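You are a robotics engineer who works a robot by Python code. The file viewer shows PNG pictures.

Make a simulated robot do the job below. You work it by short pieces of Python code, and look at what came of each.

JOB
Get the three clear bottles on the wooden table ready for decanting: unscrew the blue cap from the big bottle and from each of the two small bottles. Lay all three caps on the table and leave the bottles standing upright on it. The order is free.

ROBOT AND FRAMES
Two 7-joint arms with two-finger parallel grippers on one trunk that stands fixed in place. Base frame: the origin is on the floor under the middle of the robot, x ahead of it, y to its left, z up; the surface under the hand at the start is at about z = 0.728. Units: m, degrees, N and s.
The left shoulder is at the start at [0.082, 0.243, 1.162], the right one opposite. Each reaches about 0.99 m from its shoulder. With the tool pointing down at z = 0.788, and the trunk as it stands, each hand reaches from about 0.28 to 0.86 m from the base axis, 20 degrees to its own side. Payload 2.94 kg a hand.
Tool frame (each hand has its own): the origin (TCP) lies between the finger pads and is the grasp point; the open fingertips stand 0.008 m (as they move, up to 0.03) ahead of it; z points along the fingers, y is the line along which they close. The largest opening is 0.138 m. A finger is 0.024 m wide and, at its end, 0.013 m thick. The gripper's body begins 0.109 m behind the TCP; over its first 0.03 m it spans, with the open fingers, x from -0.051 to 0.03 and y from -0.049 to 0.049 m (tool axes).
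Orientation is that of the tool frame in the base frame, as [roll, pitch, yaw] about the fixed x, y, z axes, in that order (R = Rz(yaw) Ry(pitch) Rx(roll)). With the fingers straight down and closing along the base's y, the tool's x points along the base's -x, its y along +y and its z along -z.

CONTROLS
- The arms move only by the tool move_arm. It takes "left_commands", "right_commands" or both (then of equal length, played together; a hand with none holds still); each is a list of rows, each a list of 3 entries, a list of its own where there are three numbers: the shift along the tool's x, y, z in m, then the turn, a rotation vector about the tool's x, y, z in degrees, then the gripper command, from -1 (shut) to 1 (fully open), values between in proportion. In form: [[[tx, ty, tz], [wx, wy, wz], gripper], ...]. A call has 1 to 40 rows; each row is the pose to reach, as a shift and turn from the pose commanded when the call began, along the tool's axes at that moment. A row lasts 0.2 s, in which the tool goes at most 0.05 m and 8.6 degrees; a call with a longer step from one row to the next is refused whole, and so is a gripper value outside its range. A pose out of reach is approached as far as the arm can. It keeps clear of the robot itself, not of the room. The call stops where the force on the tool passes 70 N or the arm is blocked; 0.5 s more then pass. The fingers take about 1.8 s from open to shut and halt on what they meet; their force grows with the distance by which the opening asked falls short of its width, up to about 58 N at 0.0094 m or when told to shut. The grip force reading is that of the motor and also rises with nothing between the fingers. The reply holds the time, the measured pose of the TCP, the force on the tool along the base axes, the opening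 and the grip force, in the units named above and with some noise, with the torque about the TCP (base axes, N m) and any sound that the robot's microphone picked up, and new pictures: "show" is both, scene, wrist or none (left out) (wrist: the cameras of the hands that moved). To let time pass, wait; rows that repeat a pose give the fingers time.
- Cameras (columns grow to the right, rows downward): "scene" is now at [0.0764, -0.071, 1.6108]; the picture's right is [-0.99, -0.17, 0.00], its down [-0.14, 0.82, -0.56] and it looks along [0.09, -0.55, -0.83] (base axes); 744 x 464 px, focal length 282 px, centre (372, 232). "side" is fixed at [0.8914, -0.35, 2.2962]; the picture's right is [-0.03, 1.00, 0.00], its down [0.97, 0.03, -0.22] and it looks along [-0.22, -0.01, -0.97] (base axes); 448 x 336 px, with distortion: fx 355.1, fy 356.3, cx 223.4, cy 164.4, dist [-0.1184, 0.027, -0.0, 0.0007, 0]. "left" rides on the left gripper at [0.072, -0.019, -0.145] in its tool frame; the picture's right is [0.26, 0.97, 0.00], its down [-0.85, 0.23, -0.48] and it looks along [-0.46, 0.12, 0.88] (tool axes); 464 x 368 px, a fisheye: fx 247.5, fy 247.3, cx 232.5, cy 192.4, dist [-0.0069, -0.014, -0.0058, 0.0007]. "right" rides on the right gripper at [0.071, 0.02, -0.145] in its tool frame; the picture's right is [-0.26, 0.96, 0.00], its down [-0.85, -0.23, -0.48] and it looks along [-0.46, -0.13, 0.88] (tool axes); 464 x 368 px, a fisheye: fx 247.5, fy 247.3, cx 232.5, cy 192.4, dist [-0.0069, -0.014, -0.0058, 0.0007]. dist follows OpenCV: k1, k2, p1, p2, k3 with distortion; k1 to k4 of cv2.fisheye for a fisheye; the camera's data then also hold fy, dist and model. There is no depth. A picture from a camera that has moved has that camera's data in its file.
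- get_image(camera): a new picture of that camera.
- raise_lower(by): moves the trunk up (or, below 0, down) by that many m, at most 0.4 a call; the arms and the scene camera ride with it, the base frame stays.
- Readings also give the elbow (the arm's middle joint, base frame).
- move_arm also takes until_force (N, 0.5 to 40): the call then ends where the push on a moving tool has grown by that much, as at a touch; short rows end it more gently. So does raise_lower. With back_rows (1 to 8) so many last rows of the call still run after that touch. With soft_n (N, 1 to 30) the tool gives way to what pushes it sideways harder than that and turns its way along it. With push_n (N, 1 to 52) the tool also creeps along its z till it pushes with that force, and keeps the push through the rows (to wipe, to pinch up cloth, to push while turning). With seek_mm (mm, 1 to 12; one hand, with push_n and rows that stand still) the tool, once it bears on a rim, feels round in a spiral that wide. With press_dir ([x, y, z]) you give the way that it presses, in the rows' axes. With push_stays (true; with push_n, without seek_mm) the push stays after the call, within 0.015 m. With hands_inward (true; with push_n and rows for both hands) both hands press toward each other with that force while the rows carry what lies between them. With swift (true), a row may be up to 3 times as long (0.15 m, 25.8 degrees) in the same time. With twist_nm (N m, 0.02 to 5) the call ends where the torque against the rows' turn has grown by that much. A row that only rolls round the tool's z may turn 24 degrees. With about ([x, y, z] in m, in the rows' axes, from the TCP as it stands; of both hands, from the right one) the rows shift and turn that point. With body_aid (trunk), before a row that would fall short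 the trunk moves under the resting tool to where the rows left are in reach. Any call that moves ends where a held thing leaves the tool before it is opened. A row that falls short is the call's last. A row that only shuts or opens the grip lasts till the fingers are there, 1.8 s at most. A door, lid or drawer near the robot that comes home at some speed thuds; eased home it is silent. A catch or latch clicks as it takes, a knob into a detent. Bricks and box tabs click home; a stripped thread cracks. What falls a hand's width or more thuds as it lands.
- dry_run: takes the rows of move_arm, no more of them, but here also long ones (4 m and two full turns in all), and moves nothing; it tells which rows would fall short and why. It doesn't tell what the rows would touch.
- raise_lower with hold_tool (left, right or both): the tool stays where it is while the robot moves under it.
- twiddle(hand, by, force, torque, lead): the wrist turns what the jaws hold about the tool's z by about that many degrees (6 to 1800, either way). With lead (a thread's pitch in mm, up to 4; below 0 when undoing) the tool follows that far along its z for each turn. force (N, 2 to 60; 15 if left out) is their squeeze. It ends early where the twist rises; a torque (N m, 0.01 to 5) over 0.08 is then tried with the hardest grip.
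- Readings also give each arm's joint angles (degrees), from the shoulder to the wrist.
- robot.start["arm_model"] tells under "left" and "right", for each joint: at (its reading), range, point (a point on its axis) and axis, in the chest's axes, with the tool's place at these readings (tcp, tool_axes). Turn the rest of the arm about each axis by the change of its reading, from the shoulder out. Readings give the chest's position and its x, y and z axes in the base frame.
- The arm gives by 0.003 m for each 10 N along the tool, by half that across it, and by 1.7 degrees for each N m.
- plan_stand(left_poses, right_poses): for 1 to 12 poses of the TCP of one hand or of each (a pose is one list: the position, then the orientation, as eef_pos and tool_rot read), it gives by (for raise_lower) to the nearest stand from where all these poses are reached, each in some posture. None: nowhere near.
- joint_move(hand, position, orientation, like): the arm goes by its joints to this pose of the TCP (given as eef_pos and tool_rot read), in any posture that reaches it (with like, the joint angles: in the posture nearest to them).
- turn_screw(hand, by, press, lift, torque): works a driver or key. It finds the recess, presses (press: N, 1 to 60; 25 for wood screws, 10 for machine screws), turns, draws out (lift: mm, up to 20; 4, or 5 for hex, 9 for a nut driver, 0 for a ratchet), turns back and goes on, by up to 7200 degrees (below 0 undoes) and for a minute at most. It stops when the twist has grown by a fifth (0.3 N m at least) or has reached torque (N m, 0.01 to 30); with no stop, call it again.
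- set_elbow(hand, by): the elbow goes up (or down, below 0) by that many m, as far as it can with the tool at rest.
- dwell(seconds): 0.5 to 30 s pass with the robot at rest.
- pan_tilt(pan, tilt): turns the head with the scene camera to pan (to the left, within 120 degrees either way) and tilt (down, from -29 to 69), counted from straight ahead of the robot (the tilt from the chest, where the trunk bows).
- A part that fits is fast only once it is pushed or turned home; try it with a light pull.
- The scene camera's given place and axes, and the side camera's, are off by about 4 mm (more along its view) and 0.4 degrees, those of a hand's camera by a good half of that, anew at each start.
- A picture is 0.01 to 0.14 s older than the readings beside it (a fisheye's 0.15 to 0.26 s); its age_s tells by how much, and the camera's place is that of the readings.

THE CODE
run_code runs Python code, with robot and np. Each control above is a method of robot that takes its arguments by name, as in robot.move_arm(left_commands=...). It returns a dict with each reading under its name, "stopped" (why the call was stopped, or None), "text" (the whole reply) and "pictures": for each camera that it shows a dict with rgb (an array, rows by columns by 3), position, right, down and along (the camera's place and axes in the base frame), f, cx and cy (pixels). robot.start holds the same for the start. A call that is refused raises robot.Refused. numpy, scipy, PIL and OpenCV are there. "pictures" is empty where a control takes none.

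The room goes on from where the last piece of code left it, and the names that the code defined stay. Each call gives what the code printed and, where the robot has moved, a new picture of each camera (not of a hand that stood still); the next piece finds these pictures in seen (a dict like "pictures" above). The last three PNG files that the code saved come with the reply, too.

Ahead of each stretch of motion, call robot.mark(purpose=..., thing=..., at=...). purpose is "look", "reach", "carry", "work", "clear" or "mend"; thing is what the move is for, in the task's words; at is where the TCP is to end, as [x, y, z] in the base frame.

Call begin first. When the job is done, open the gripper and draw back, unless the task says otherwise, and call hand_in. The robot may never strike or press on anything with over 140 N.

Request:
begin()

```text
The code runs in /workdir/runs/start0.
t: 0.0
left_eef_pos: [0.5092, -0.0285, 1.0032]
left_tool_rot: [-180.0, 0.0, -180.0]
left_ft_force: [0.7, -0.8, 0.6]
left_torque: [-0.02, -0.04, -0.02]
left_gripper_width: 0.138
left_grip_force: 0.0
left_joint angles: [83.3, 27.8, -47.2, 111.3, 89.6, -115.0, 97.0]
left_elbow: [0.4523, 0.2952, 1.1169]
right_eef_pos: [0.3623, -0.4114, 1.0565]
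right_tool_rot: [-180.0, -0.1, -180.0]
right_ft_force: [0.8, 0.8, -0.1]
right_torque: [-0.01, 0.0, -0.01]
right_gripper_width: 0.138
right_grip_force: 0.0
right_joint angles: [38.2, 130.2, -17.7, 137.7, 128.8, -76.0, 36.7]
right_elbow: [0.0331, -0.5432, 1.3798]
trunk travel left (down, up): [-0.319, 0.415]
chest position: [0.0381, 0.0004, 1.148]
chest axes: [[0.9943, -0.0004, -0.107], [0.0004, 1.0, 0.0003], [0.107, -0.0003, 0.9943]]
head pan, tilt: [-80.3, 56.2]
at 0 s; pictures: scene, right, left, side
```

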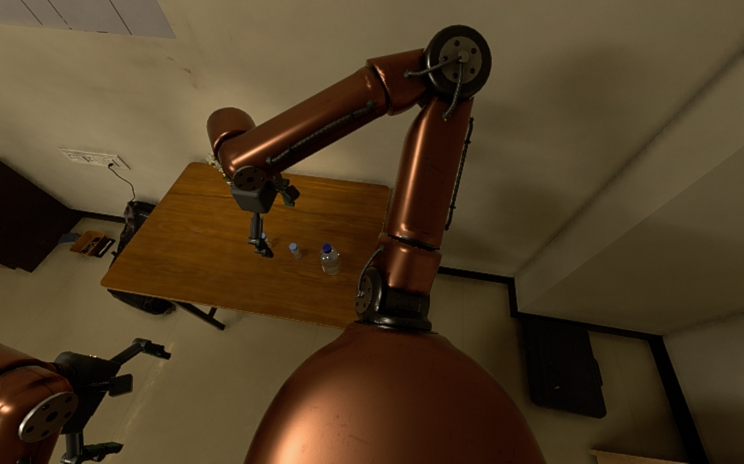

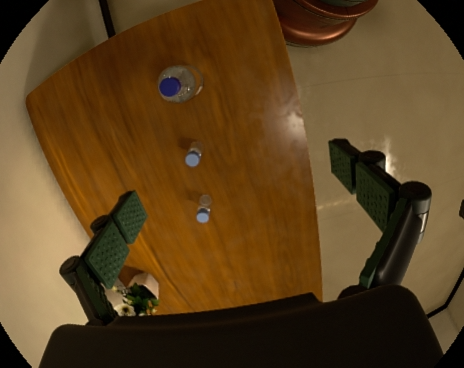

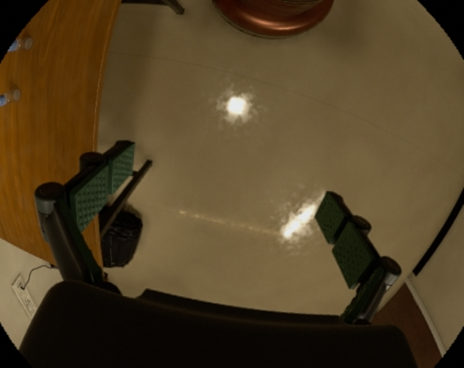

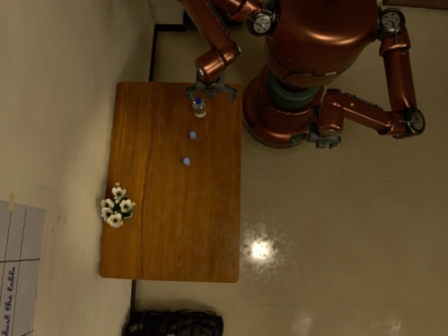

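```python
import cv2, json
from PIL import Image
s=robot.start
for k,v in s.items():
    if k!='pictures': print(k, v)
for c,p in s['pictures'].items():
    print(c,{k:(v if k!='rgb' else v.shape) for k,v in p.items()})
def crop(p,box,sc,name):
    im=Image.fromarray(p['rgb']).crop(box); im=im.resize((im.width*sc,im.height*sc),Image.BICUBIC); im.save(name)
crop(s['pictures']['scene'],(230,200,370,300),7,'a.png')
crop(s['pictures']['right'],(130,50,250,240),5,'b.png')
crop(s['pictures']['side'],(150,70,260,180),8,'c.png')
```

```text
stopped None
text t: 0.0
left_eef_pos: [0.5092, -0.0285, 1.0032]
left_tool_rot: [-180.0, 0.0, -180.0]
left_ft_force: [0.7, -0.8, 0.6]
left_torque: [-0.02, -0.04, -0.02]
left_gripper_width: 0.138
left_grip_force: 0.0
left_joint angles: [83.3, 27.8, -47.2, 111.3, 89.6, -115.0, 97.0]
left_elbow: [0.4523, 0.2952, 1.1169]
right_eef_pos: [0.3623, -0.4114, 1.0565]
right_tool_rot: [-180.0, -0.1, -180.0]
right_ft_force: [0.8, 0.8, -0.1]
right_torque: [-0.01, 0.0, -0.01]
right_gripper_width: 0.138
right_grip_force: 0.0
right_joint angles: [38.2, 130.2, -17.7, 137.7, 128.8, -76.0, 36.7]
right_elbow: [0.0331, -0.5432, 1.3798]
trunk travel left (down, up): [-0.319, 0.415]
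chest position: [0.0381, 0.0004, 1.148]
chest axes: [[0.9943, -0.0004, -0.107], [0.0004, 1.0, 0.0003], [0.107, -0.0003, 0.9943]]
head pan, tilt: [-80.3, 56.2]
t 0.0
left_eef_pos [0.5092, -0.0285, 1.0032]
left_tool_rot [-180.0, 0.0, -180.0]
left_ft_force [0.7, -0.8, 0.6]
left_torque [-0.02, -0.04, -0.02]
left_gripper_width 0.138
left_grip_force 0.0
left_joint angles [83.3, 27.8, -47.2, 111.3, 89.6, -115.0, 97.0]
left_elbow [0.4523, 0.2952, 1.1169]
right_eef_pos [0.3623, -0.4114, 1.0565]
right_tool_rot [-180.0, -0.1, -180.0]
right_ft_force [0.8, 0.8, -0.1]
right_torque [-0.01, 0.0, -0.01]
right_gripper_width 0.138
right_grip_force 0.0
right_joint angles [38.2, 130.2, -17.7, 137.7, 128.8, -76.0, 36.7]
right_elbow [0.0331, -0.5432, 1.3798]
trunk travel left (down, up) [-0.319, 0.415]
chest position [0.0381, 0.0004, 1.148]
chest axes [[0.9943, -0.0004, -0.107], [0.0004, 1.0, 0.0003], [0.107, -0.0003, 0.9943]]
head pan, tilt [-80.3, 56.2]
arm_model {'left': {'at': [83.31, 27.82, -47.17, 111.29, 89.64, -115.0, 97.01], 'range': [[-66.0, 170.0], [-23.0, 147.0], [-147.0, 147.0], [2.0, 144.0], [-164.0, 164.0], [-115.0, 115.0], [-172.0, 172.0]], 'point': [[0.0197, 0.1753, 0.0001], [0.0414, 0.2435, 0.0185], [0.151, 0.2671, 0.0124], [0.4136, 0.2942, 0.0112], [0.4277, 0.1908, 0.0596], [0.4557, -0.0286, 0.1626], [0.4616, -0.0286, 0.1079]], 'axis': [[0.0001, -0.9554, -0.2952], [0.1163, -0.2932, 0.9489], [-0.9761, -0.2101, 0.0547], [0.0394, -0.419, -0.9072], [0.1555, 0.8994, -0.4086], [-0.9868, 0.1224, -0.1062], [-0.107, 0.0002, 0.9943]], 'slides': [False, False, False, False, False, False, False], 'tcp': [0.4832, -0.0287, -0.0929], 'tool_axes': [[-0.9943, 0.0004, -0.107], [0.0004, 1.0, -0.0002], [0.107, -0.0002, -0.9943]]}, 'right': {'at': [38.15, 130.24, -17.68, 137.69, 128.84, -76.02,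 36.72], 'range': [[-66.0, 170.0], [-23.0, 147.0], [-147.0, 147.0], [2.0, 144.0], [-164.0, 164.0], [-115.0, 115.0], [-172.0, 172.0]], 'point': [[0.0196, -0.1746, 0.0002], [0.0331, -0.2472, 0.0047], [0.0059, -0.3357, 0.0683], [-0.0283, -0.5423, 0.2289], [0.0766, -0.4951, 0.2327], [0.3033, -0.4114, 0.1998], [0.3092, -0.4114, 0.1451]], 'axis': [[-0.0001, -0.9553, 0.2958], [-0.7862, -0.1827, -0.5904], [-0.2421, -0.7879, 0.5663], [-0.303, 0.6158, 0.7273], [0.7995, 0.5796, -0.1577], [0.5941, -0.8019, 0.0642], [0.1066, -0.0007, -0.9943]], 'slides': [False, False, False, False, False, False, False], 'tcp': [0.3307, -0.4116, -0.0557], 'tool_axes': [[-0.9943, 0.0004, -0.1066], [0.0005, 1.0, -0.0006], [0.1066, -0.0007, -0.9943]]}}
scene {'position': array([ 0.0764, -0.071 ,  1.6108]), 'right': array([-9.859e-01, -1.675e-01,  2.000e-04]), 'down': array([-0.1394,  0.8195, -0.5559]), 'along': array([ 0.0929, -0.5481, -0.8313]), 'f': 282.0, 'cx': 372.0, 'cy': 232.0, 'age_s': 0.138, 'rgb': (464, 744, 3)}
right {'position': array([ 0.2915, -0.3921,  1.2031]), 'right': array([ 0.2618,  0.9652, -0.0014]), 'down': array([ 0.8494, -0.2297,  0.4753]), 'along': array([ 0.4584, -0.1256, -0.8798]), 'f': 247.5, 'cx': 232.5, 'cy': 192.4, 'fy': 247.3, 'dist': array([-0.0069, -0.014 , -0.0058,  0.0007]), 'model': 'fisheye', 'age_s': 0.262, 'rgb': (368, 464, 3)}
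left {'position': array([ 0.439 , -0.0489,  1.1498]), 'right': array([-2.626e-01,  9.649e-01,  3.000e-04]), 'down': array([0.8492, 0.231 , 0.4749]), 'along': array([ 0.4581,  0.125 , -0.88  ]), 'f': 247.5, 'cx': 232.5, 'cy': 192.4, 'fy': 247.3, 'dist': array([-0.0069, -0.014 , -0.0058,  0.0007]), 'model': 'fisheye', 'age_s': 0.195, 'rgb': (368, 464, 3)}
side {'position': array([ 0.8914, -0.35  ,  2.2962]), 'right': array([-0.0332,  0.9994,  0.    ]), 'down': array([ 0.9739,  0.0323, -0.2245]), 'along': array([-0.2244, -0.0074, -0.9745]), 'f': 355.1, 'cx': 223.4, 'cy': 164.4, 'fy': 356.3, 'dist': array([-0.1184,  0.027 , -0.    ,  0.0007,  0.    ]), 'model': 'radial', 'age_s': 0.122, 'rgb': (336, 448, 3)}
at 0 s; pictures: a.png, b.png, c.png
```

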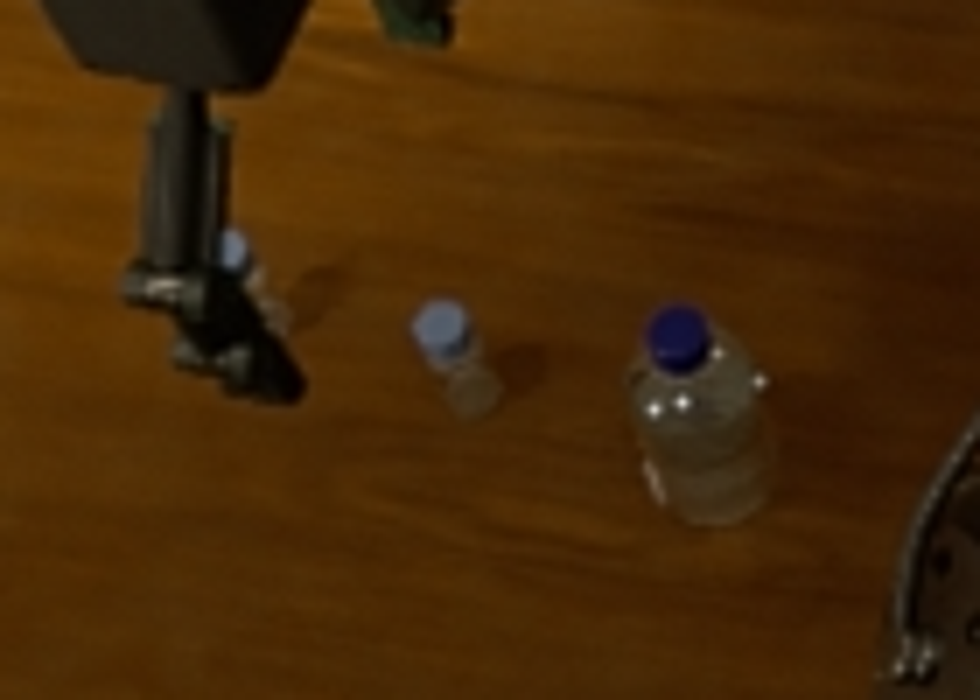

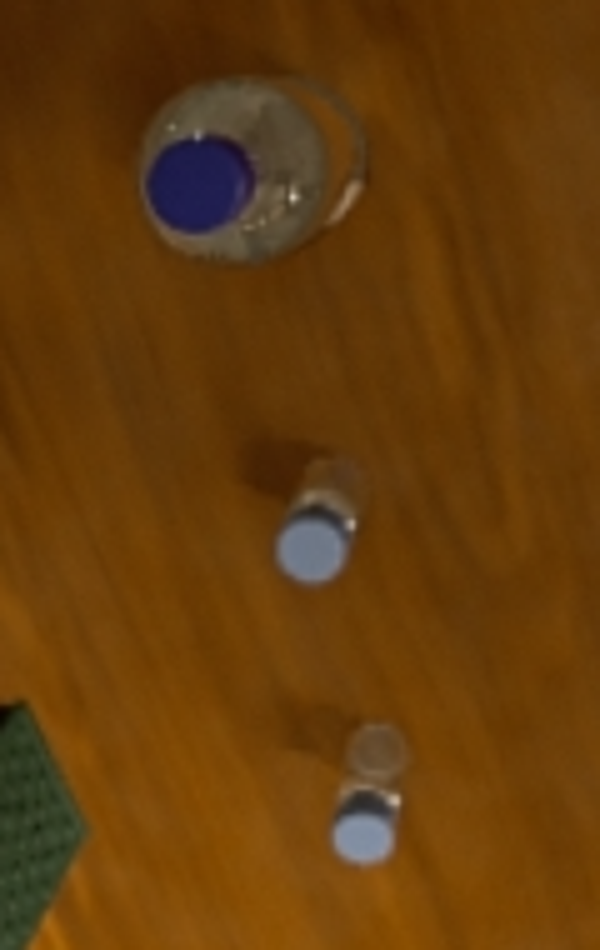

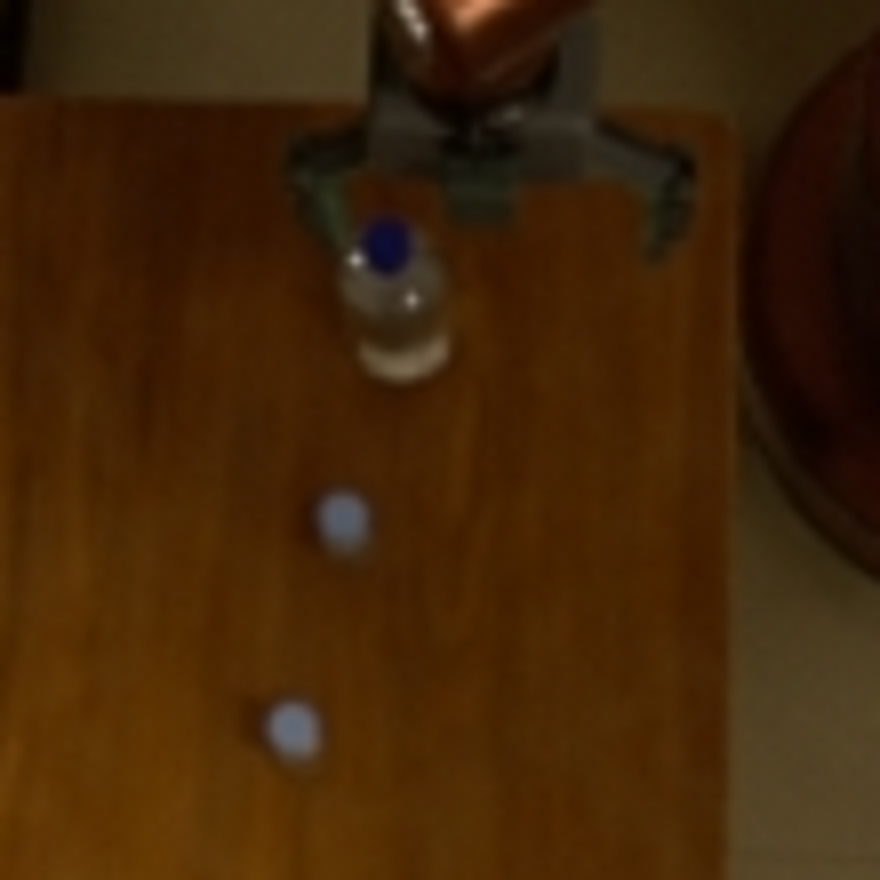

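```python
from scipy.spatial.transform import Rotation as Rot
from scipy.optimize import least_squares
def K(p): return np.array([[p['f'],0,p['cx']],[0,p.get('fy',p['f']),p['cy']],[0,0,1.]])
def Rc(p): return np.array([p['right'],p['down'],p['along']],float)
def ray(p,u,v):
    pt=np.array([[[u,v]]],float)
    m=p.get('model')
    if m=='fisheye': x=cv2.fisheye.undistortPoints(pt,K(p),np.array(p['dist'],float))[0,0]
    elif m=='radial': x=cv2.undistortPoints(pt,K(p),np.array(p['dist'],float))[0,0]
    else: x=np.array([(u-p['cx'])/p['f'],(v-p['cy'])/p['f']])
    d=Rc(p).T@np.array([x[0],x[1],1]); return np.array(p['position'],float),d/np.linalg.norm(d)
def proj(p,P):
    P=np.atleast_2d(np.array(P,float)); c=(P-p['position'])@Rc(p).T
    m=p.get('model')
    if m=='fisheye':
        r=np.hypot(c[:,0],c[:,1]); th=np.arctan2(r,c[:,2]); k=p['dist']
        td=th*(1+k[0]*th**2+k[1]*th**4+k[2]*th**6+k[3]*th**8)
        return np.c_[p['cx']+p['f']*td*c[:,0]/np.maximum(r,1e-9),p['cy']+p['fy']*td*c[:,1]/np.maximum(r,1e-9)]
    if m=='radial':
        return cv2.projectPoints(c.reshape(-1,1,3),np.zeros(3),np.zeros(3),K(p),np.array(p['dist'],float))[0][:,0]
    return np.c_[p['cx']+p['f']*c[:,0]/c[:,2],p['cy']+p['f']*c[:,1]/c[:,2]]
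def onz(p,u,v,z):
    o,d=ray(p,u,v); return o+d*(z-o[2])/d[2]
def tri(obs):
    A=np.zeros((3,3));b=np.zeros(3)
    for p,u,v in obs:
        o,d=ray(p,u,v); M=np.eye(3)-np.outer(d,d); w=1/np.sum((o-np.array([.3,-.45,.8]))**2)*p['f']**2; A+=w*M;b+=w*M@o
    X=np.linalg.solve(A,b)
    return X,[np.round(proj(p,X)[0]-[u,v],1) for p,u,v in obs]
P0=s['pictures']; sc,ri,si,le=P0['scene'],P0['right'],P0['side'],P0['left']
np.set_printoptions(precision=4,suppress=True)
f=lambda x0,y0,k,u,v:(x0+u/k-.5,y0+v/k-.5)
big=[(sc,*f(230,200,7,677,333)),(ri,*f(130,50,5,196,185)),(si,*f(150,70,8,387,241))]
s1=[(sc,*f(230,200,7,440,324)),(ri,*f(130,50,5,312,550)),(si,*f(150,70,8,344,519))]
s2=[(ri,*f(130,50,5,364,838)),(si,*f(150,70,8,294,729))]
for o in (big,s1,s2): print(tri(o))
print('bases', onz(ri,*f(130,50,5,378,752),.728), onz(sc,*f(230,200,7,474,393),.728), onz(sc,*f(230,200,7,713,478),.728))
for u,v in [(118,82),(243,84),(239,282),(99,277)]: print(onz(si,u,v,.728))
print('flowers',onz(si,118,207,.85))
crop(le,(0,10,80,130),8,'a.png')
```

```text
(array([ 0.2867, -0.4781,  0.8772]), [array([-0.3, -0.2]), array([-0.2, -0.4]), array([0.4, 0.7])])
(array([ 0.4173, -0.4998,  0.8076]), [array([-0.2,  0.6]), array([-0.4,  0.2]), array([ 0.4, -0.2])])
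(array([ 0.537 , -0.5207,  0.8041]), [array([-0.1,  0. ]), array([0.5, 0.1])])
bases [ 0.5414 -0.5239  0.728 ] [ 0.421  -0.5084  0.728 ] [ 0.2891 -0.4821  0.728 ]
[ 0.1367 -0.8893  0.728 ]
[ 0.1317 -0.2808  0.728 ]
[ 1.0405 -0.2786  0.728 ]
[ 1.0469 -0.8843  0.728 ]
flowers [ 0.7521 -0.7889  0.85  ]
at 0 s; pictures: a.png
```

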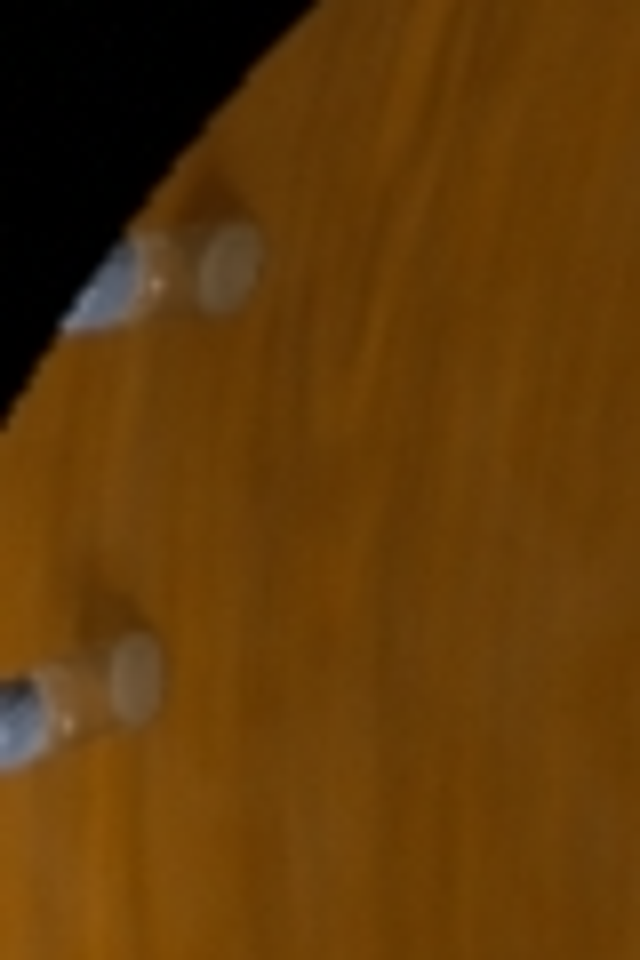

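```python
def avg(cam,n=8):
    ps=[]
    for i in range(n):
        r=robot.get_image(camera=cam)
        p=r['pictures'][cam] if 'pictures' in r else r
        ps.append(p)
    p=dict(ps[-1]); p['rgb']=np.mean([q['rgb'].astype(float) for q in ps],0)
    for k in ('position','right','down','along'): p[k]=np.mean([q[k] for q in ps],0)
    return p
def crop(p,box,sc,name=None,gain=1.0,gamma=1.0,pts=None):
    a=np.clip((np.array(p['rgb'],float)/255*gain),0,1)**gamma*255
    im=Image.fromarray(a.astype(np.uint8)).crop(box); im=im.resize((im.width*sc,im.height*sc),Image.BICUBIC)
    a=np.array(im)
    if pts is not None:
        for P,col in pts:
            for u,v in proj(p,P):
                cv2.circle(a,(int(round((u+.5-box[0])*sc)),int(round((v+.5-box[1])*sc))),1,col,-1)
    if name: Image.fromarray(a).save(name)
    return a
A={c:avg(c) for c in ('scene','right','left','side')}
crop(A['scene'],(280,230,350,285),14,'a.png',gain=1.8,gamma=.8)
crop(A['right'],(150,55,215,110),14,'b.png',gain=1.8,gamma=.8)
crop(A['right'],(170,130,230,230),10,'c.png',gain=1.6,gamma=.8)
```

```text
at 0 s; pictures: a.png, b.png, c.png
```

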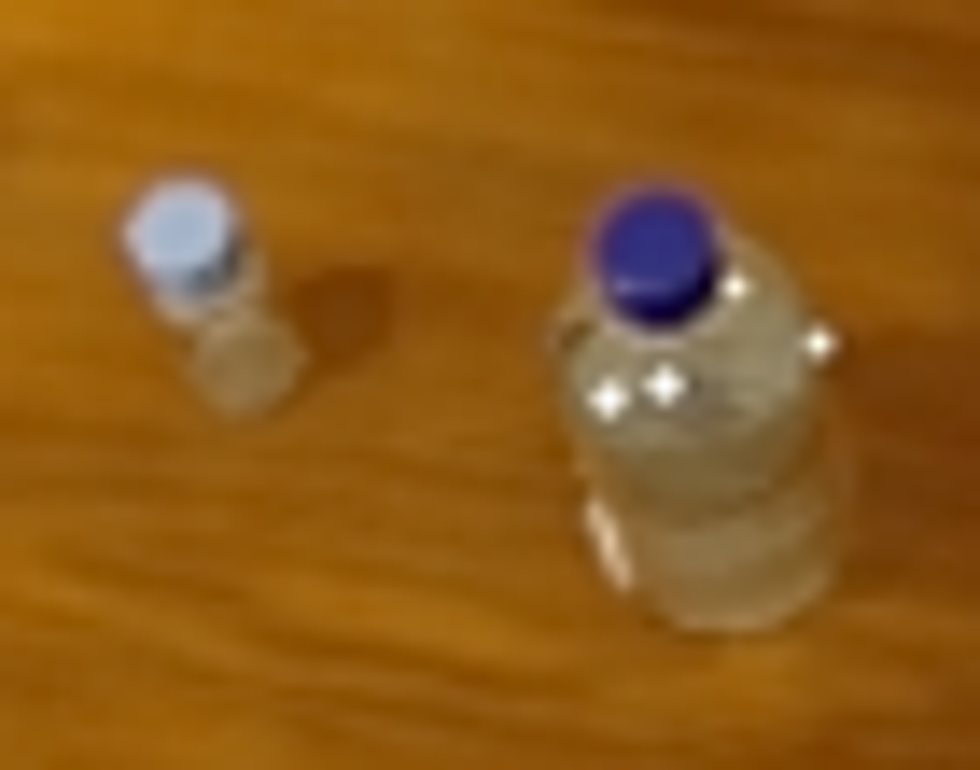

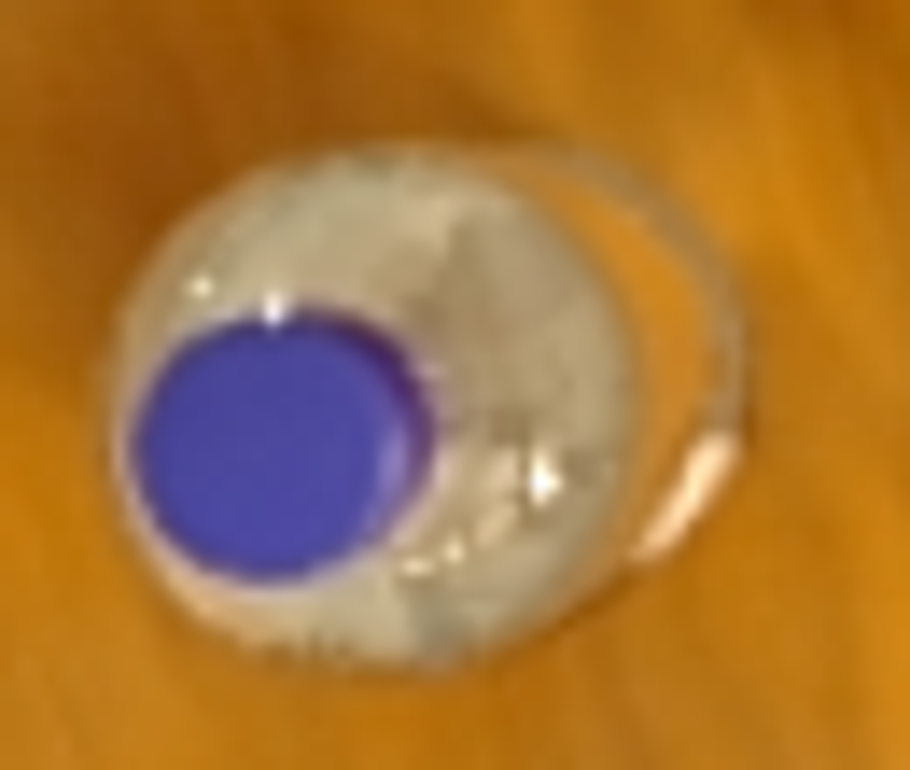

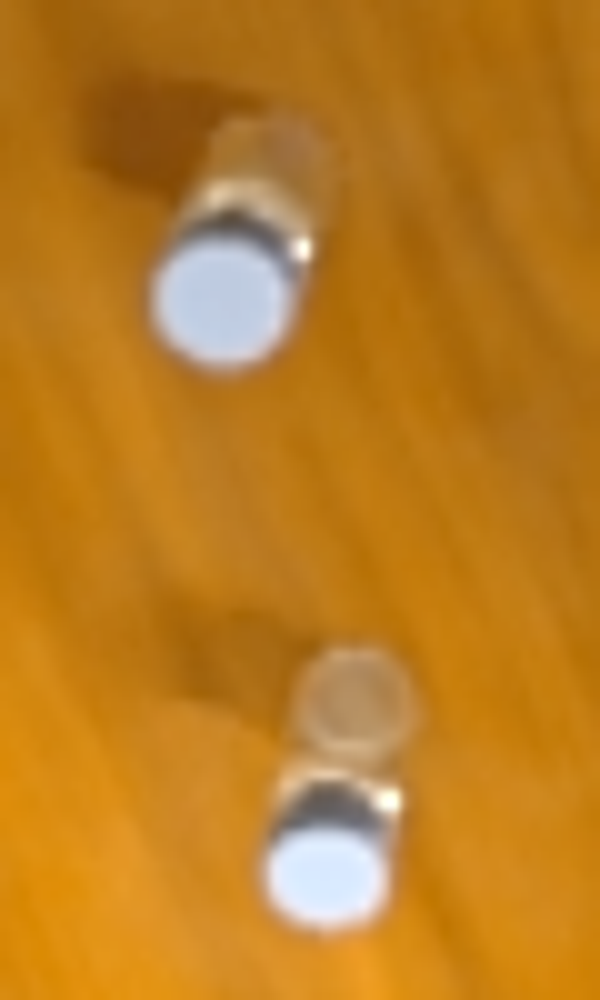

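```python
AM=s['arm_model']
def chestT(r): return np.array(r['chest position']),np.array(r['chest axes']).T
def fk(hand,q,ch):
    m=AM[hand]; R=np.eye(3); t=np.zeros(3); pts=[]
    for i in range(7):
        p=np.array(m['point'][i]); a=np.array(m['axis'][i]); a=a/np.linalg.norm(a)
        pts.append(R@p+t)
        Ri=Rot.from_rotvec(a*np.radians(q[i]-m['at'][i])).as_matrix()
        t=R@(p-Ri@p)+t; R=R@Ri
    tcp=R@np.array(m['tcp'])+t; Rt=R@np.array(m['tool_axes']).T
    c,C=ch
    return C@tcp+c, C@Rt, np.array([C@p+c for p in pts])
def ik(hand,P,R,ch,q0,w=1e-4):
    lo,hi=np.array(AM[hand]['range']).T
    def res(q):
        p,r,_=fk(hand,q,ch)
        return np.r_[(p-P),0.2*Rot.from_matrix(r@R.T).as_rotvec(),w*np.radians(q-q0)]
    o=least_squares(res,np.clip(q0,lo+.01,hi-.01),bounds=(lo,hi))
    return o.x,np.linalg.norm(o.fun[:6])
def Rside(az,tilt):
    a,t=np.radians([az,tilt]); z=np.array([np.cos(a)*np.cos(t),np.sin(a)*np.cos(t),-np.sin(t)])
    x=np.array([np.cos(a)*np.sin(t),np.sin(a)*np.sin(t),np.cos(t)]); return np.c_[x,np.cross(z,x),z]
def Rdown(az):
    a=np.radians(az); x=np.array([np.cos(a),np.sin(a),0]); z=np.array([0,0,-1.]); return np.c_[x,np.cross(z,x),z]
rpy=lambda R:[float(v) for v in Rot.from_matrix(R).as_euler('xyz',degrees=True)]
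Rm=lambda e:Rot.from_euler('xyz',e,degrees=True).as_matrix()
pose=lambda P,R:[float(v) for v in P]+rpy(R)
ch0=chestT(s)
for h in ('left','right'): print(fk(h,np.array(s[h+'_joint angles']),ch0))
B=np.array([0.287,-0.479]); S1=np.array([0.418,-0.501]); S2=np.array([0.538,-0.521])
for nm,xy,zl,zr in (('B',B,.785,.893),('S1',S1,.757,.822),('S2',S2,.757,.822)):
    for az in (-120,-105,-90,-75,-60):
        r=robot.plan_stand(left_poses=[pose([*xy,zl],Rside(az,22))])
        r2=robot.plan_stand(left_poses=[pose([*xy,zl],Rside(az,22))],right_poses=[pose([*xy,zr],Rdown(180))])
        print(nm,az,r['text'],'|',r2['text'])
```

```text
(array([ 0.5086, -0.0286,  1.0037]), array([[-1.0001,  0.0012,  0.0003],
       [ 0.0012,  1.    ,  0.0004],
       [-0.0003,  0.0004, -1.0001]]), array([[ 0.0578,  0.1757,  1.146 ],
       [ 0.0813,  0.2439,  1.162 ],
       [ 0.1897,  0.2674,  1.1442],
       [ 0.4507,  0.2943,  1.1148],
       [ 0.4698,  0.1909,  1.1614],
       [ 0.5085, -0.0286,  1.2607],
       [ 0.5085, -0.0286,  1.2057]]))
(array([ 0.361 , -0.4112,  1.0571]), array([[-1.    , -0.0002,  0.0006],
       [-0.0002,  1.    , -0.0001],
       [-0.0006, -0.    , -1.    ]]), array([[ 0.0575, -0.1742,  1.146 ],
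       [ 0.0714, -0.2468,  1.1491],
       [ 0.0512, -0.3354,  1.2151],
       [ 0.0343, -0.5421,  1.3783],
       [ 0.139 , -0.4949,  1.3709],
       [ 0.3609, -0.4111,  1.3141],
       [ 0.3609, -0.4111,  1.2591]]))
B -120 by: -0.3 | by: -0.3
B -105 by: -0.1 | by: -0.1
B -90 by: -0.1 | by: -0.1
B -75 by: 0.0 | by: 0.0
B -60 by: 0.0 | by: 0.0
S1 -120 by: -0.2 | by: -0.2
S1 -105 by: -0.2 | by: -0.2
S1 -90 by: -0.1 | by: -0.1
S1 -75 by: -0.2 | by: -0.2
S1 -60 by: -0.2 | by: -0.2
S2 -120 by: None | by: None
S2 -105 by: None | by: None
S2 -90 by: -0.2 | by: -0.2
S2 -75 by: -0.2 | by: -0.2
S2 -60 by: -0.1 | by: -0.1
at 0 s; pictures: scene, side
```

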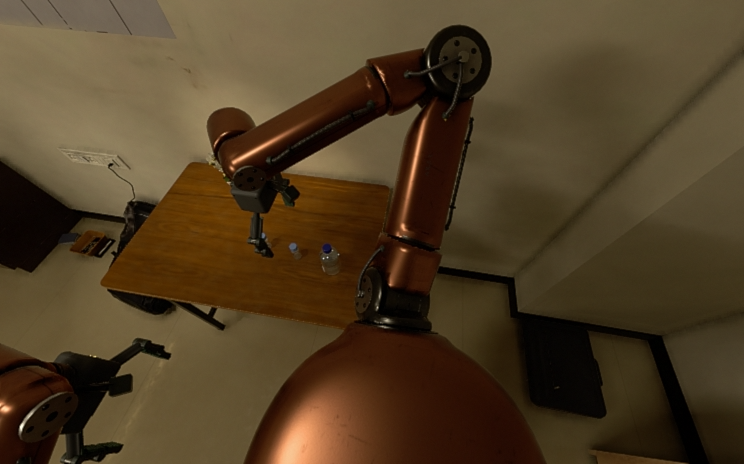

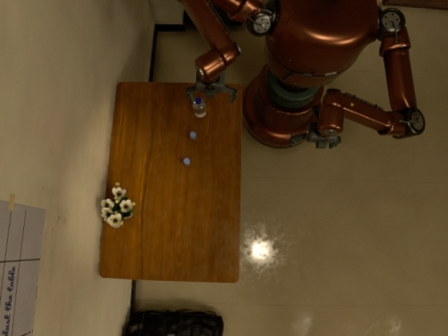

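```python
qL0=np.array(s['left_joint angles']); qR0=np.array(s['right_joint angles'])
np.set_printoptions(precision=3,suppress=True,linewidth=170)
for dz in (0,-.1,-.15,-.2):
    ch=(ch0[0]+[0,0,dz],ch0[1]); print('dz',dz)
    for nm,xy,zl,zr in (('B',B,.785,.893),('S1',S1,.757,.822),('S2',S2,.757,.822)):
        for az in (-90,-75,-60):
            q,e=ik('left',np.array([*xy,zl]),Rside(az,25),ch,np.array([70,10,-60,50,90,-20,90.]))
            print(nm,az,np.round(q),round(e,4),fk('left',q,ch)[2][3],fk('left',q,ch)[2][5])
        q,e=ik('right',np.array([*xy,zr]),Rdown(180),ch,qR0); print('   right',np.round(q),round(e,4),fk('right',q,ch)[2][3])
```

```text
dz 0
B -90 [ 113.  -20. -110.   83.  164.   30.  133.] 0.0 [ 0.344 -0.027  1.167] [ 0.287 -0.246  0.894]
B -75 [ 108.  -22. -111.   83.  164.   44.  134.] 0.0334 [ 0.341 -0.028  1.135] [ 0.258 -0.235  0.86 ]
B -60 [ 21. -23. -66.  84. 164.  48.  21.] 0.0023 [0.141 0.069 0.825] [ 0.168 -0.278  0.892]
   right [  4. 147. -34. 144. 121. -30.  17.] 0.01 [ 0.102 -0.467  1.449]
S1 -90 [  92.  -16. -102.   57.  150.    3.  123.] 0.0 [0.368 0.019 1.07 ] [ 0.418 -0.268  0.866]
S1 -75 [ 104.  -23. -115.   62.  164.   25.  138.] 0.0088 [ 0.34  -0.026  1.115] [ 0.367 -0.27   0.859]
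S1 -60 [ 45. -23. -62.  62. 164.  35.  42.] 0.0212 [0.248 0.049 0.883] [ 0.279 -0.302  0.844]
   right [ 21. 105. -36. 127.  89. -64.  37.] 0.0 [ 0.111 -0.611  1.229]
S2 -90 [ 78. -23. -70.  31. 110. -20. 125.] 0.025 [0.329 0.005 1.011] [ 0.51  -0.273  0.875]
S2 -75 [ 77. -23. -87.  36.  82.  -5. 172.] 0.0139 [0.324 0.008 1.   ] [ 0.488 -0.283  0.866]
S2 -60 [ 82. -23. -90.  37. 164.  15. 101.] 0.0317 [0.33  0.002 1.019] [ 0.424 -0.287  0.836]
   right [ 42.  86. -44. 105.  87. -80.  29.] 0.0 [ 0.194 -0.602  1.14 ]
dz -0.1
B -90 [ 30. -23. -65.  94.  22. -56. 172.] 0.0058 [0.184 0.063 0.742] [ 0.292 -0.242  0.889]
B -75 [ 147.  -23. -113.   93.  164.   42.  172.] 0.0398 [ 0.246 -0.077  1.196] [ 0.284 -0.242  0.884]
B -60 [ 34. -23. -68.  94. 164.  61.  31.] 0.0199 [0.198 0.06  0.75 ] [ 0.154 -0.271  0.871]
   right [ 38. 147. -43. 144. 127. -56.  16.] 0.0031 [-0.018 -0.479  1.331]
S1 -90 [ 109.  -11. -101.   69.  163.    7.  126.] 0.0 [0.383 0.018 1.073] [ 0.418 -0.268  0.866]
S1 -75 [ 132.  -23. -120.   74.  164.   30.  167.] 0.0111 [ 0.295 -0.062  1.14 ] [ 0.373 -0.271  0.864]
S1 -60 [ 46. -23. -59.  75. 164.  46.  37.] 0.037 [0.25  0.049 0.785] [ 0.264 -0.303  0.828]
   right [ 25. 115. -29. 128. 105. -68.  32.] 0.0 [ 0.092 -0.59   1.2  ]
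S2 -90 [ 84. -21. -60.  36.  99. -29. 135.] 0.0 [0.346 0.005 0.944] [ 0.538 -0.288  0.866]
S2 -75 [ 111.  -20. -111.   46.  164.    5.  141.] 0.0 [ 0.345 -0.026  1.054] [ 0.478 -0.296  0.866]
S2 -60 [ 117.  -23. -121.   51.  164.   17.  161.] 0.0346 [ 0.329 -0.042  1.071] [ 0.462 -0.29   0.855]
   right [ 48.  90. -38. 106.  94. -90.  29.] 0.0 [ 0.188 -0.603  1.079]
dz -0.15
B -90 [ 146.  -14. -107.   96.  164.   33.  162.] 0.0 [ 0.268 -0.045  1.186] [ 0.287 -0.246  0.894]
B -75 [ 150.  -17. -110.   96.  164.   39.  172.] 0.0419 [ 0.244 -0.06   1.186] [ 0.286 -0.241  0.884]
B -60 [ 40. -23. -68.  98. 164.  65.  35.] 0.0324 [0.223 0.054 0.715] [ 0.149 -0.264  0.853]
   right [ 53. 145. -45. 142. 129. -70.  18.] 0.0 [-0.056 -0.496  1.249]
S1 -90 [ 117.   -8. -101.   73.  164.    8.  132.] 0.0 [0.38  0.018 1.072] [ 0.418 -0.268  0.866]
S1 -75 [ 140.  -20. -119.   78.  164.   29.  172.] 0.0111 [ 0.278 -0.062  1.133] [ 0.373 -0.272  0.864]
S1 -60 [ 136.  -19. -118.   78.  164.   31.  172.] 0.0592 [ 0.295 -0.053  1.122] [ 0.38  -0.266  0.851]
   right [ 28. 119. -26. 126. 112. -72.  29.] 0.0 [ 0.081 -0.579  1.174]
S2 -90 [ 86. -16. -63.  46.  93. -29. 149.] 0.0 [0.37  0.026 0.908] [ 0.538 -0.288  0.866]
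S2 -75 [ 119.  -18. -112.   52.  164.    6.  149.] 0.0 [ 0.344 -0.026  1.053] [ 0.478 -0.296  0.866]
S2 -60 [ 127.  -23. -124.   54.  164.   15.  172.] 0.0325 [ 0.31  -0.055  1.067] [ 0.464 -0.298  0.861]
   right [ 52.  91. -36. 105.  97. -95.  29.] 0.0 [ 0.19  -0.601  1.044]
dz -0.2
B -90 [ 152.  -10. -105.   98.  164.   31.  166.] 0.0 [ 0.252 -0.032  1.174] [ 0.287 -0.246  0.894]
B -75 [ 154.  -11. -107.   99.  164.   35.  172.] 0.0439 [ 0.242 -0.04   1.172] [ 0.289 -0.241  0.884]
B -60 [ 149.  -11. -108.   99.  164.   39.  172.] 0.0925 [ 0.262 -0.035  1.16 ] [ 0.296 -0.234  0.868]
   right [ 78. 138. -52. 139. 129. -90.  26.] 0.0 [-0.063 -0.547  1.127]
S1 -90 [ 124.   -6. -101.   76.  164.    7.  138.] 0.0 [0.372 0.021 1.066] [ 0.418 -0.268  0.866]
S1 -75 [ 144.  -15. -115.   81.  164.   26.  172.] 0.0127 [ 0.276 -0.048  1.12 ] [ 0.375 -0.271  0.863]
S1 -60 [ 141.  -15. -115.   81.  164.   28.  172.] 0.0617 [ 0.292 -0.04   1.11 ] [ 0.383 -0.265  0.851]
   right [ 31. 122. -22. 124. 118. -78.  27.] 0.0 [ 0.072 -0.571  1.139]
S2 -90 [ 89. -14. -61.  52.  87. -31. 158.] 0.0 [0.382 0.035 0.876] [ 0.538 -0.288  0.866]
S2 -75 [ 126.  -15. -112.   56.  164.    6.  155.] 0.0 [ 0.338 -0.024  1.046] [ 0.478 -0.296  0.866]
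S2 -60 [ 132.  -19. -121.   57.  164.   13.  172.] 0.0348 [ 0.309 -0.048  1.053] [ 0.467 -0.299  0.859]
   right [  57.   92.  -35.  103.  100. -101.   29.] 0.0 [ 0.195 -0.598  1.006]
at 0 s; pictures: none, as the robot has not moved
```

```python
def ikm(hand,P,R,ch,q0):
    lo,hi=np.array(AM[hand]['range']).T
    def res(q):
        p,r,_=fk(hand,q,ch)
        m=np.minimum(q-lo,hi-q)
        return np.r_[(p-P),0.2*Rot.from_matrix(r@R.T).as_rotvec(),2e-3*np.exp(-m/15),1e-4*np.radians(q-q0)]
    o=least_squares(res,np.clip(q0,lo+.01,hi-.01),bounds=(lo,hi),max_nfev=100)
    return o.x,np.linalg.norm(o.fun[:6])
for dz in (-.2,-.25):
    ch=(ch0[0]+[0,0,dz],ch0[1]); print('dz',dz)
    for nm,xy,zl,zr in (('B',B,.785,.893),('S1',S1,.757,.822),('S2',S2,.757,.822)):
        for az in (-110,-100,-90,-80):
            q,e=ikm('left',np.array([*xy,zl]),Rside(az,22),ch,np.array([100,0,-80,70,30,-30,-30.]))
            print(nm,az,np.round(q),round(e,4),fk('left',q,ch)[2][3],fk('left',q,ch)[2][5])
for azs in ((-100,-95,-85),(-105,-100,-90),(-90,-90,-90)):
    L=[pose([*xy,z],Rside(az,22)) for xy,z,az in zip((B,S1,S2),(.785,.757,.757),azs)]
    Rr=[pose([*xy,z],Rdown(180)) for xy,z in zip((B,S1,S2),(.893,.822,.822))]
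    print(robot.plan_stand(left_poses=L,right_poses=Rr)['text'])
```

```text
dz -0.2
B -110 [ 102.    0.  -95.   88.   16.    3. -106.] 0.0 [0.424 0.087 0.956] [ 0.368 -0.255  0.881]
B -100 [103.  -0. -96.  90.  -9.  -9. -76.] 0.0 [0.423 0.085 0.962] [ 0.328 -0.244  0.881]
B -90 [107.  -1. -98.  95.  -6. -24. -70.] 0.0 [0.416 0.07  0.986] [ 0.287 -0.241  0.881]
B -80 [111.  -4. -99.  99.   0. -39. -68.] 0.0 [0.403 0.048 1.001] [ 0.246 -0.244  0.881]
S1 -110 [ 103.   -6. -103.   58.   21.   28. -107.] 0.0 [0.406 0.054 0.944] [ 0.499 -0.277  0.853]
S1 -100 [ 100.   -3.  -98.   72.   29.    8. -115.] 0.0 [0.418 0.076 0.941] [ 0.459 -0.266  0.853]
S1 -90 [ 97.  -2. -95.  75.   5.  -6. -93.] 0.0 [0.42  0.085 0.92 ] [ 0.418 -0.263  0.853]
S1 -80 [100.  -3. -98.  79.  -2. -19. -76.] 0.0 [0.416 0.073 0.941] [ 0.377 -0.266  0.853]
S2 -110 [ 105.  -23. -147.   21.   65.   52. -107.] 0.0242 [ 0.35  -0.014  0.911] [ 0.586 -0.278  0.854]
S2 -100 [ 105.  -22. -139.   22.   58.   45. -103.] 0.0014 [ 0.35  -0.015  0.912] [ 0.577 -0.285  0.853]
S2 -90 [ 104.  -10. -108.   47.   38.   17. -110.] 0.0 [0.391 0.031 0.94 ] [ 0.538 -0.283  0.853]
S2 -80 [  97.   -8.  -94.   58.   31.   -4. -114.] 0.0 [0.401 0.051 0.915] [ 0.497 -0.286  0.853]
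dz -0.25
B -110 [108.   2. -93.  89.  15.   4. -99.] 0.0 [0.423 0.088 0.95 ] [ 0.368 -0.255  0.881]
B -100 [110.   3. -94.  91.  -9.  -7. -69.] 0.0 [0.421 0.086 0.963] [ 0.328 -0.244  0.881]
B -90 [116.   2. -97.  97.  -4. -23. -64.] 0.0 [0.408 0.07  0.995] [ 0.287 -0.241  0.881]
B -80 [121.  -1. -98. 101.   4. -37. -63.] 0.0 [0.391 0.049 1.014] [ 0.246 -0.244  0.881]
S1 -110 [ 108.   -4. -102.   61.   21.   28. -103.] 0.0 [0.409 0.058 0.931] [ 0.499 -0.277  0.853]
S1 -100 [104.  -1. -96.  70.  10.  10. -94.] 0.0 [0.421 0.08  0.919] [ 0.459 -0.266  0.853]
S1 -90 [104.   0. -95.  78.   7.  -6. -88.] 0.0 [0.423 0.085 0.919] [ 0.418 -0.263  0.853]
S1 -80 [108.  -0. -97.  82.   2. -19. -74.] 0.0 [0.417 0.074 0.941] [ 0.377 -0.266  0.853]
S2 -110 [ 110.  -21. -147.   21.   66.   54. -103.] 0.02 [ 0.353 -0.016  0.886] [ 0.592 -0.281  0.852]
S2 -100 [ 109.  -17. -124.   27.   42.   42.  -98.] 0.0002 [ 0.366 -0.003  0.898] [ 0.579 -0.286  0.853]
S2 -90 [ 109.   -8. -106.   50.   34.   17. -103.] 0.0 [0.396 0.036 0.926] [ 0.538 -0.283  0.853]
S2 -80 [ 104.   -5.  -95.   61.   34.   -4. -110.] 0.0 [0.407 0.054 0.911] [ 0.497 -0.286  0.853]
by: -0.1
by: -0.2
by: None
at 0 s; pictures: scene, side
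```

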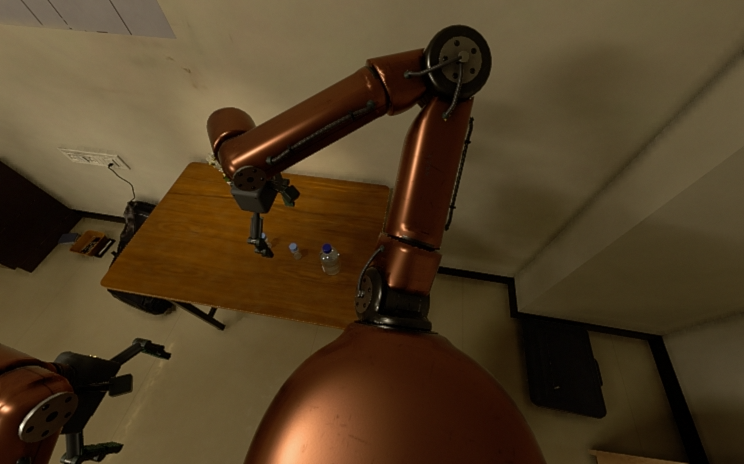

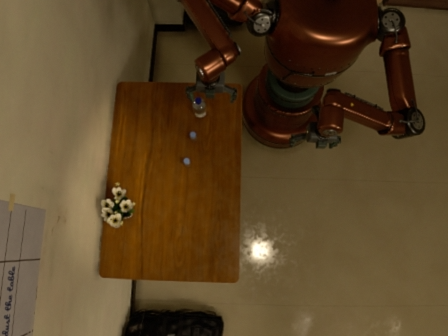

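```python
def show(r):
    global last
    last=r
    print(r['text'])
robot.mark(purpose="reach",thing="small bottle",at=[0.362,-0.411,0.917])
r=robot.raise_lower(by=-0.14); show(r)
```

```text
t: 2.4
left_eef_pos: [0.5099, -0.03, 0.8641]
left_tool_rot: [179.9, 0.1, 179.8]
left_ft_force: [-0.1, -0.6, -0.8]
left_torque: [0.0, 0.01, 0.02]
left_gripper_width: 0.138
left_grip_force: 0.0
left_joint angles: [93.5, 33.2, -49.9, 120.1, 95.6, -111.1, 105.6]
left_elbow: [0.5001, 0.3083, 0.9945]
right_eef_pos: [0.3614, -0.4126, 0.9186]
right_tool_rot: [179.9, -0.1, 179.9]
right_ft_force: [0.2, 0.4, -0.8]
right_torque: [0.01, -0.03, -0.04]
right_gripper_width: 0.138
right_grip_force: 0.1
right_joint angles: [54.8, 144.1, -28.6, 143.7, 135.8, -70.4, 29.1]
right_elbow: [0.0274, -0.4959, 1.2703]
trunk travel left (down, up): [-0.179, 0.555]
chest position: [0.0872, -0.0001, 1.0078]
chest axes: [[0.9706, 0.0, -0.2406], [0.0001, 1.0, 0.0004], [0.2406, -0.0004, 0.9706]]
head pan, tilt: [-80.3, 56.2]
at 2 s; pictures: scene, right, left, side
```

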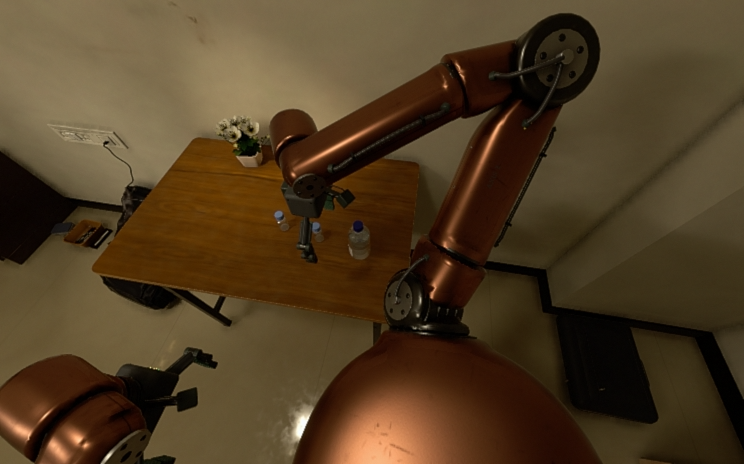

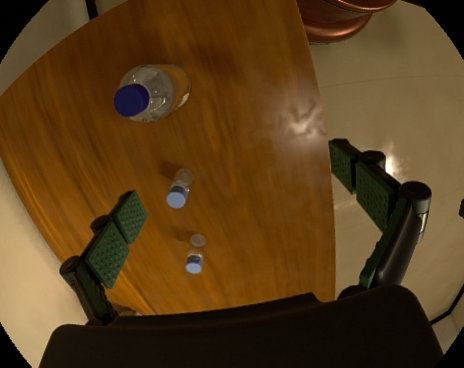

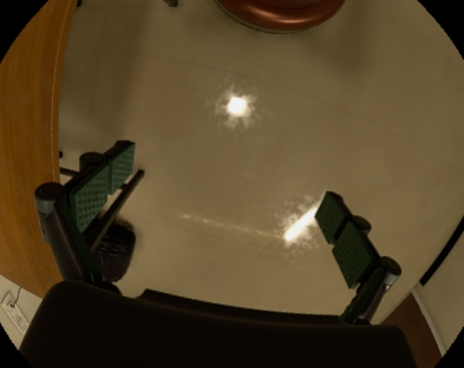

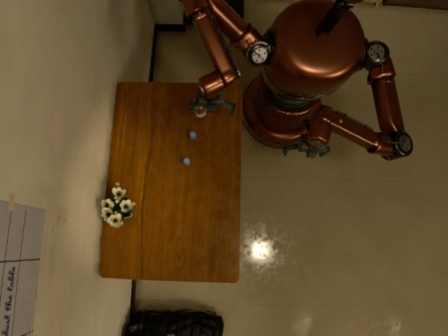

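```python
A1={c:avg(c,6) for c in ('scene','right')}
crop(A1['scene'],(265,200,380,265),9,'a.png',gain=1.8,gamma=.8)
crop(A1['right'],(105,55,200,130),10,'b.png',gain=1.8,gamma=.8)
crop(A1['right'],(155,160,220,280),8,'c.png',gain=1.6,gamma=.8)
```

```text
at 2 s; pictures: a.png, b.png, c.png
```

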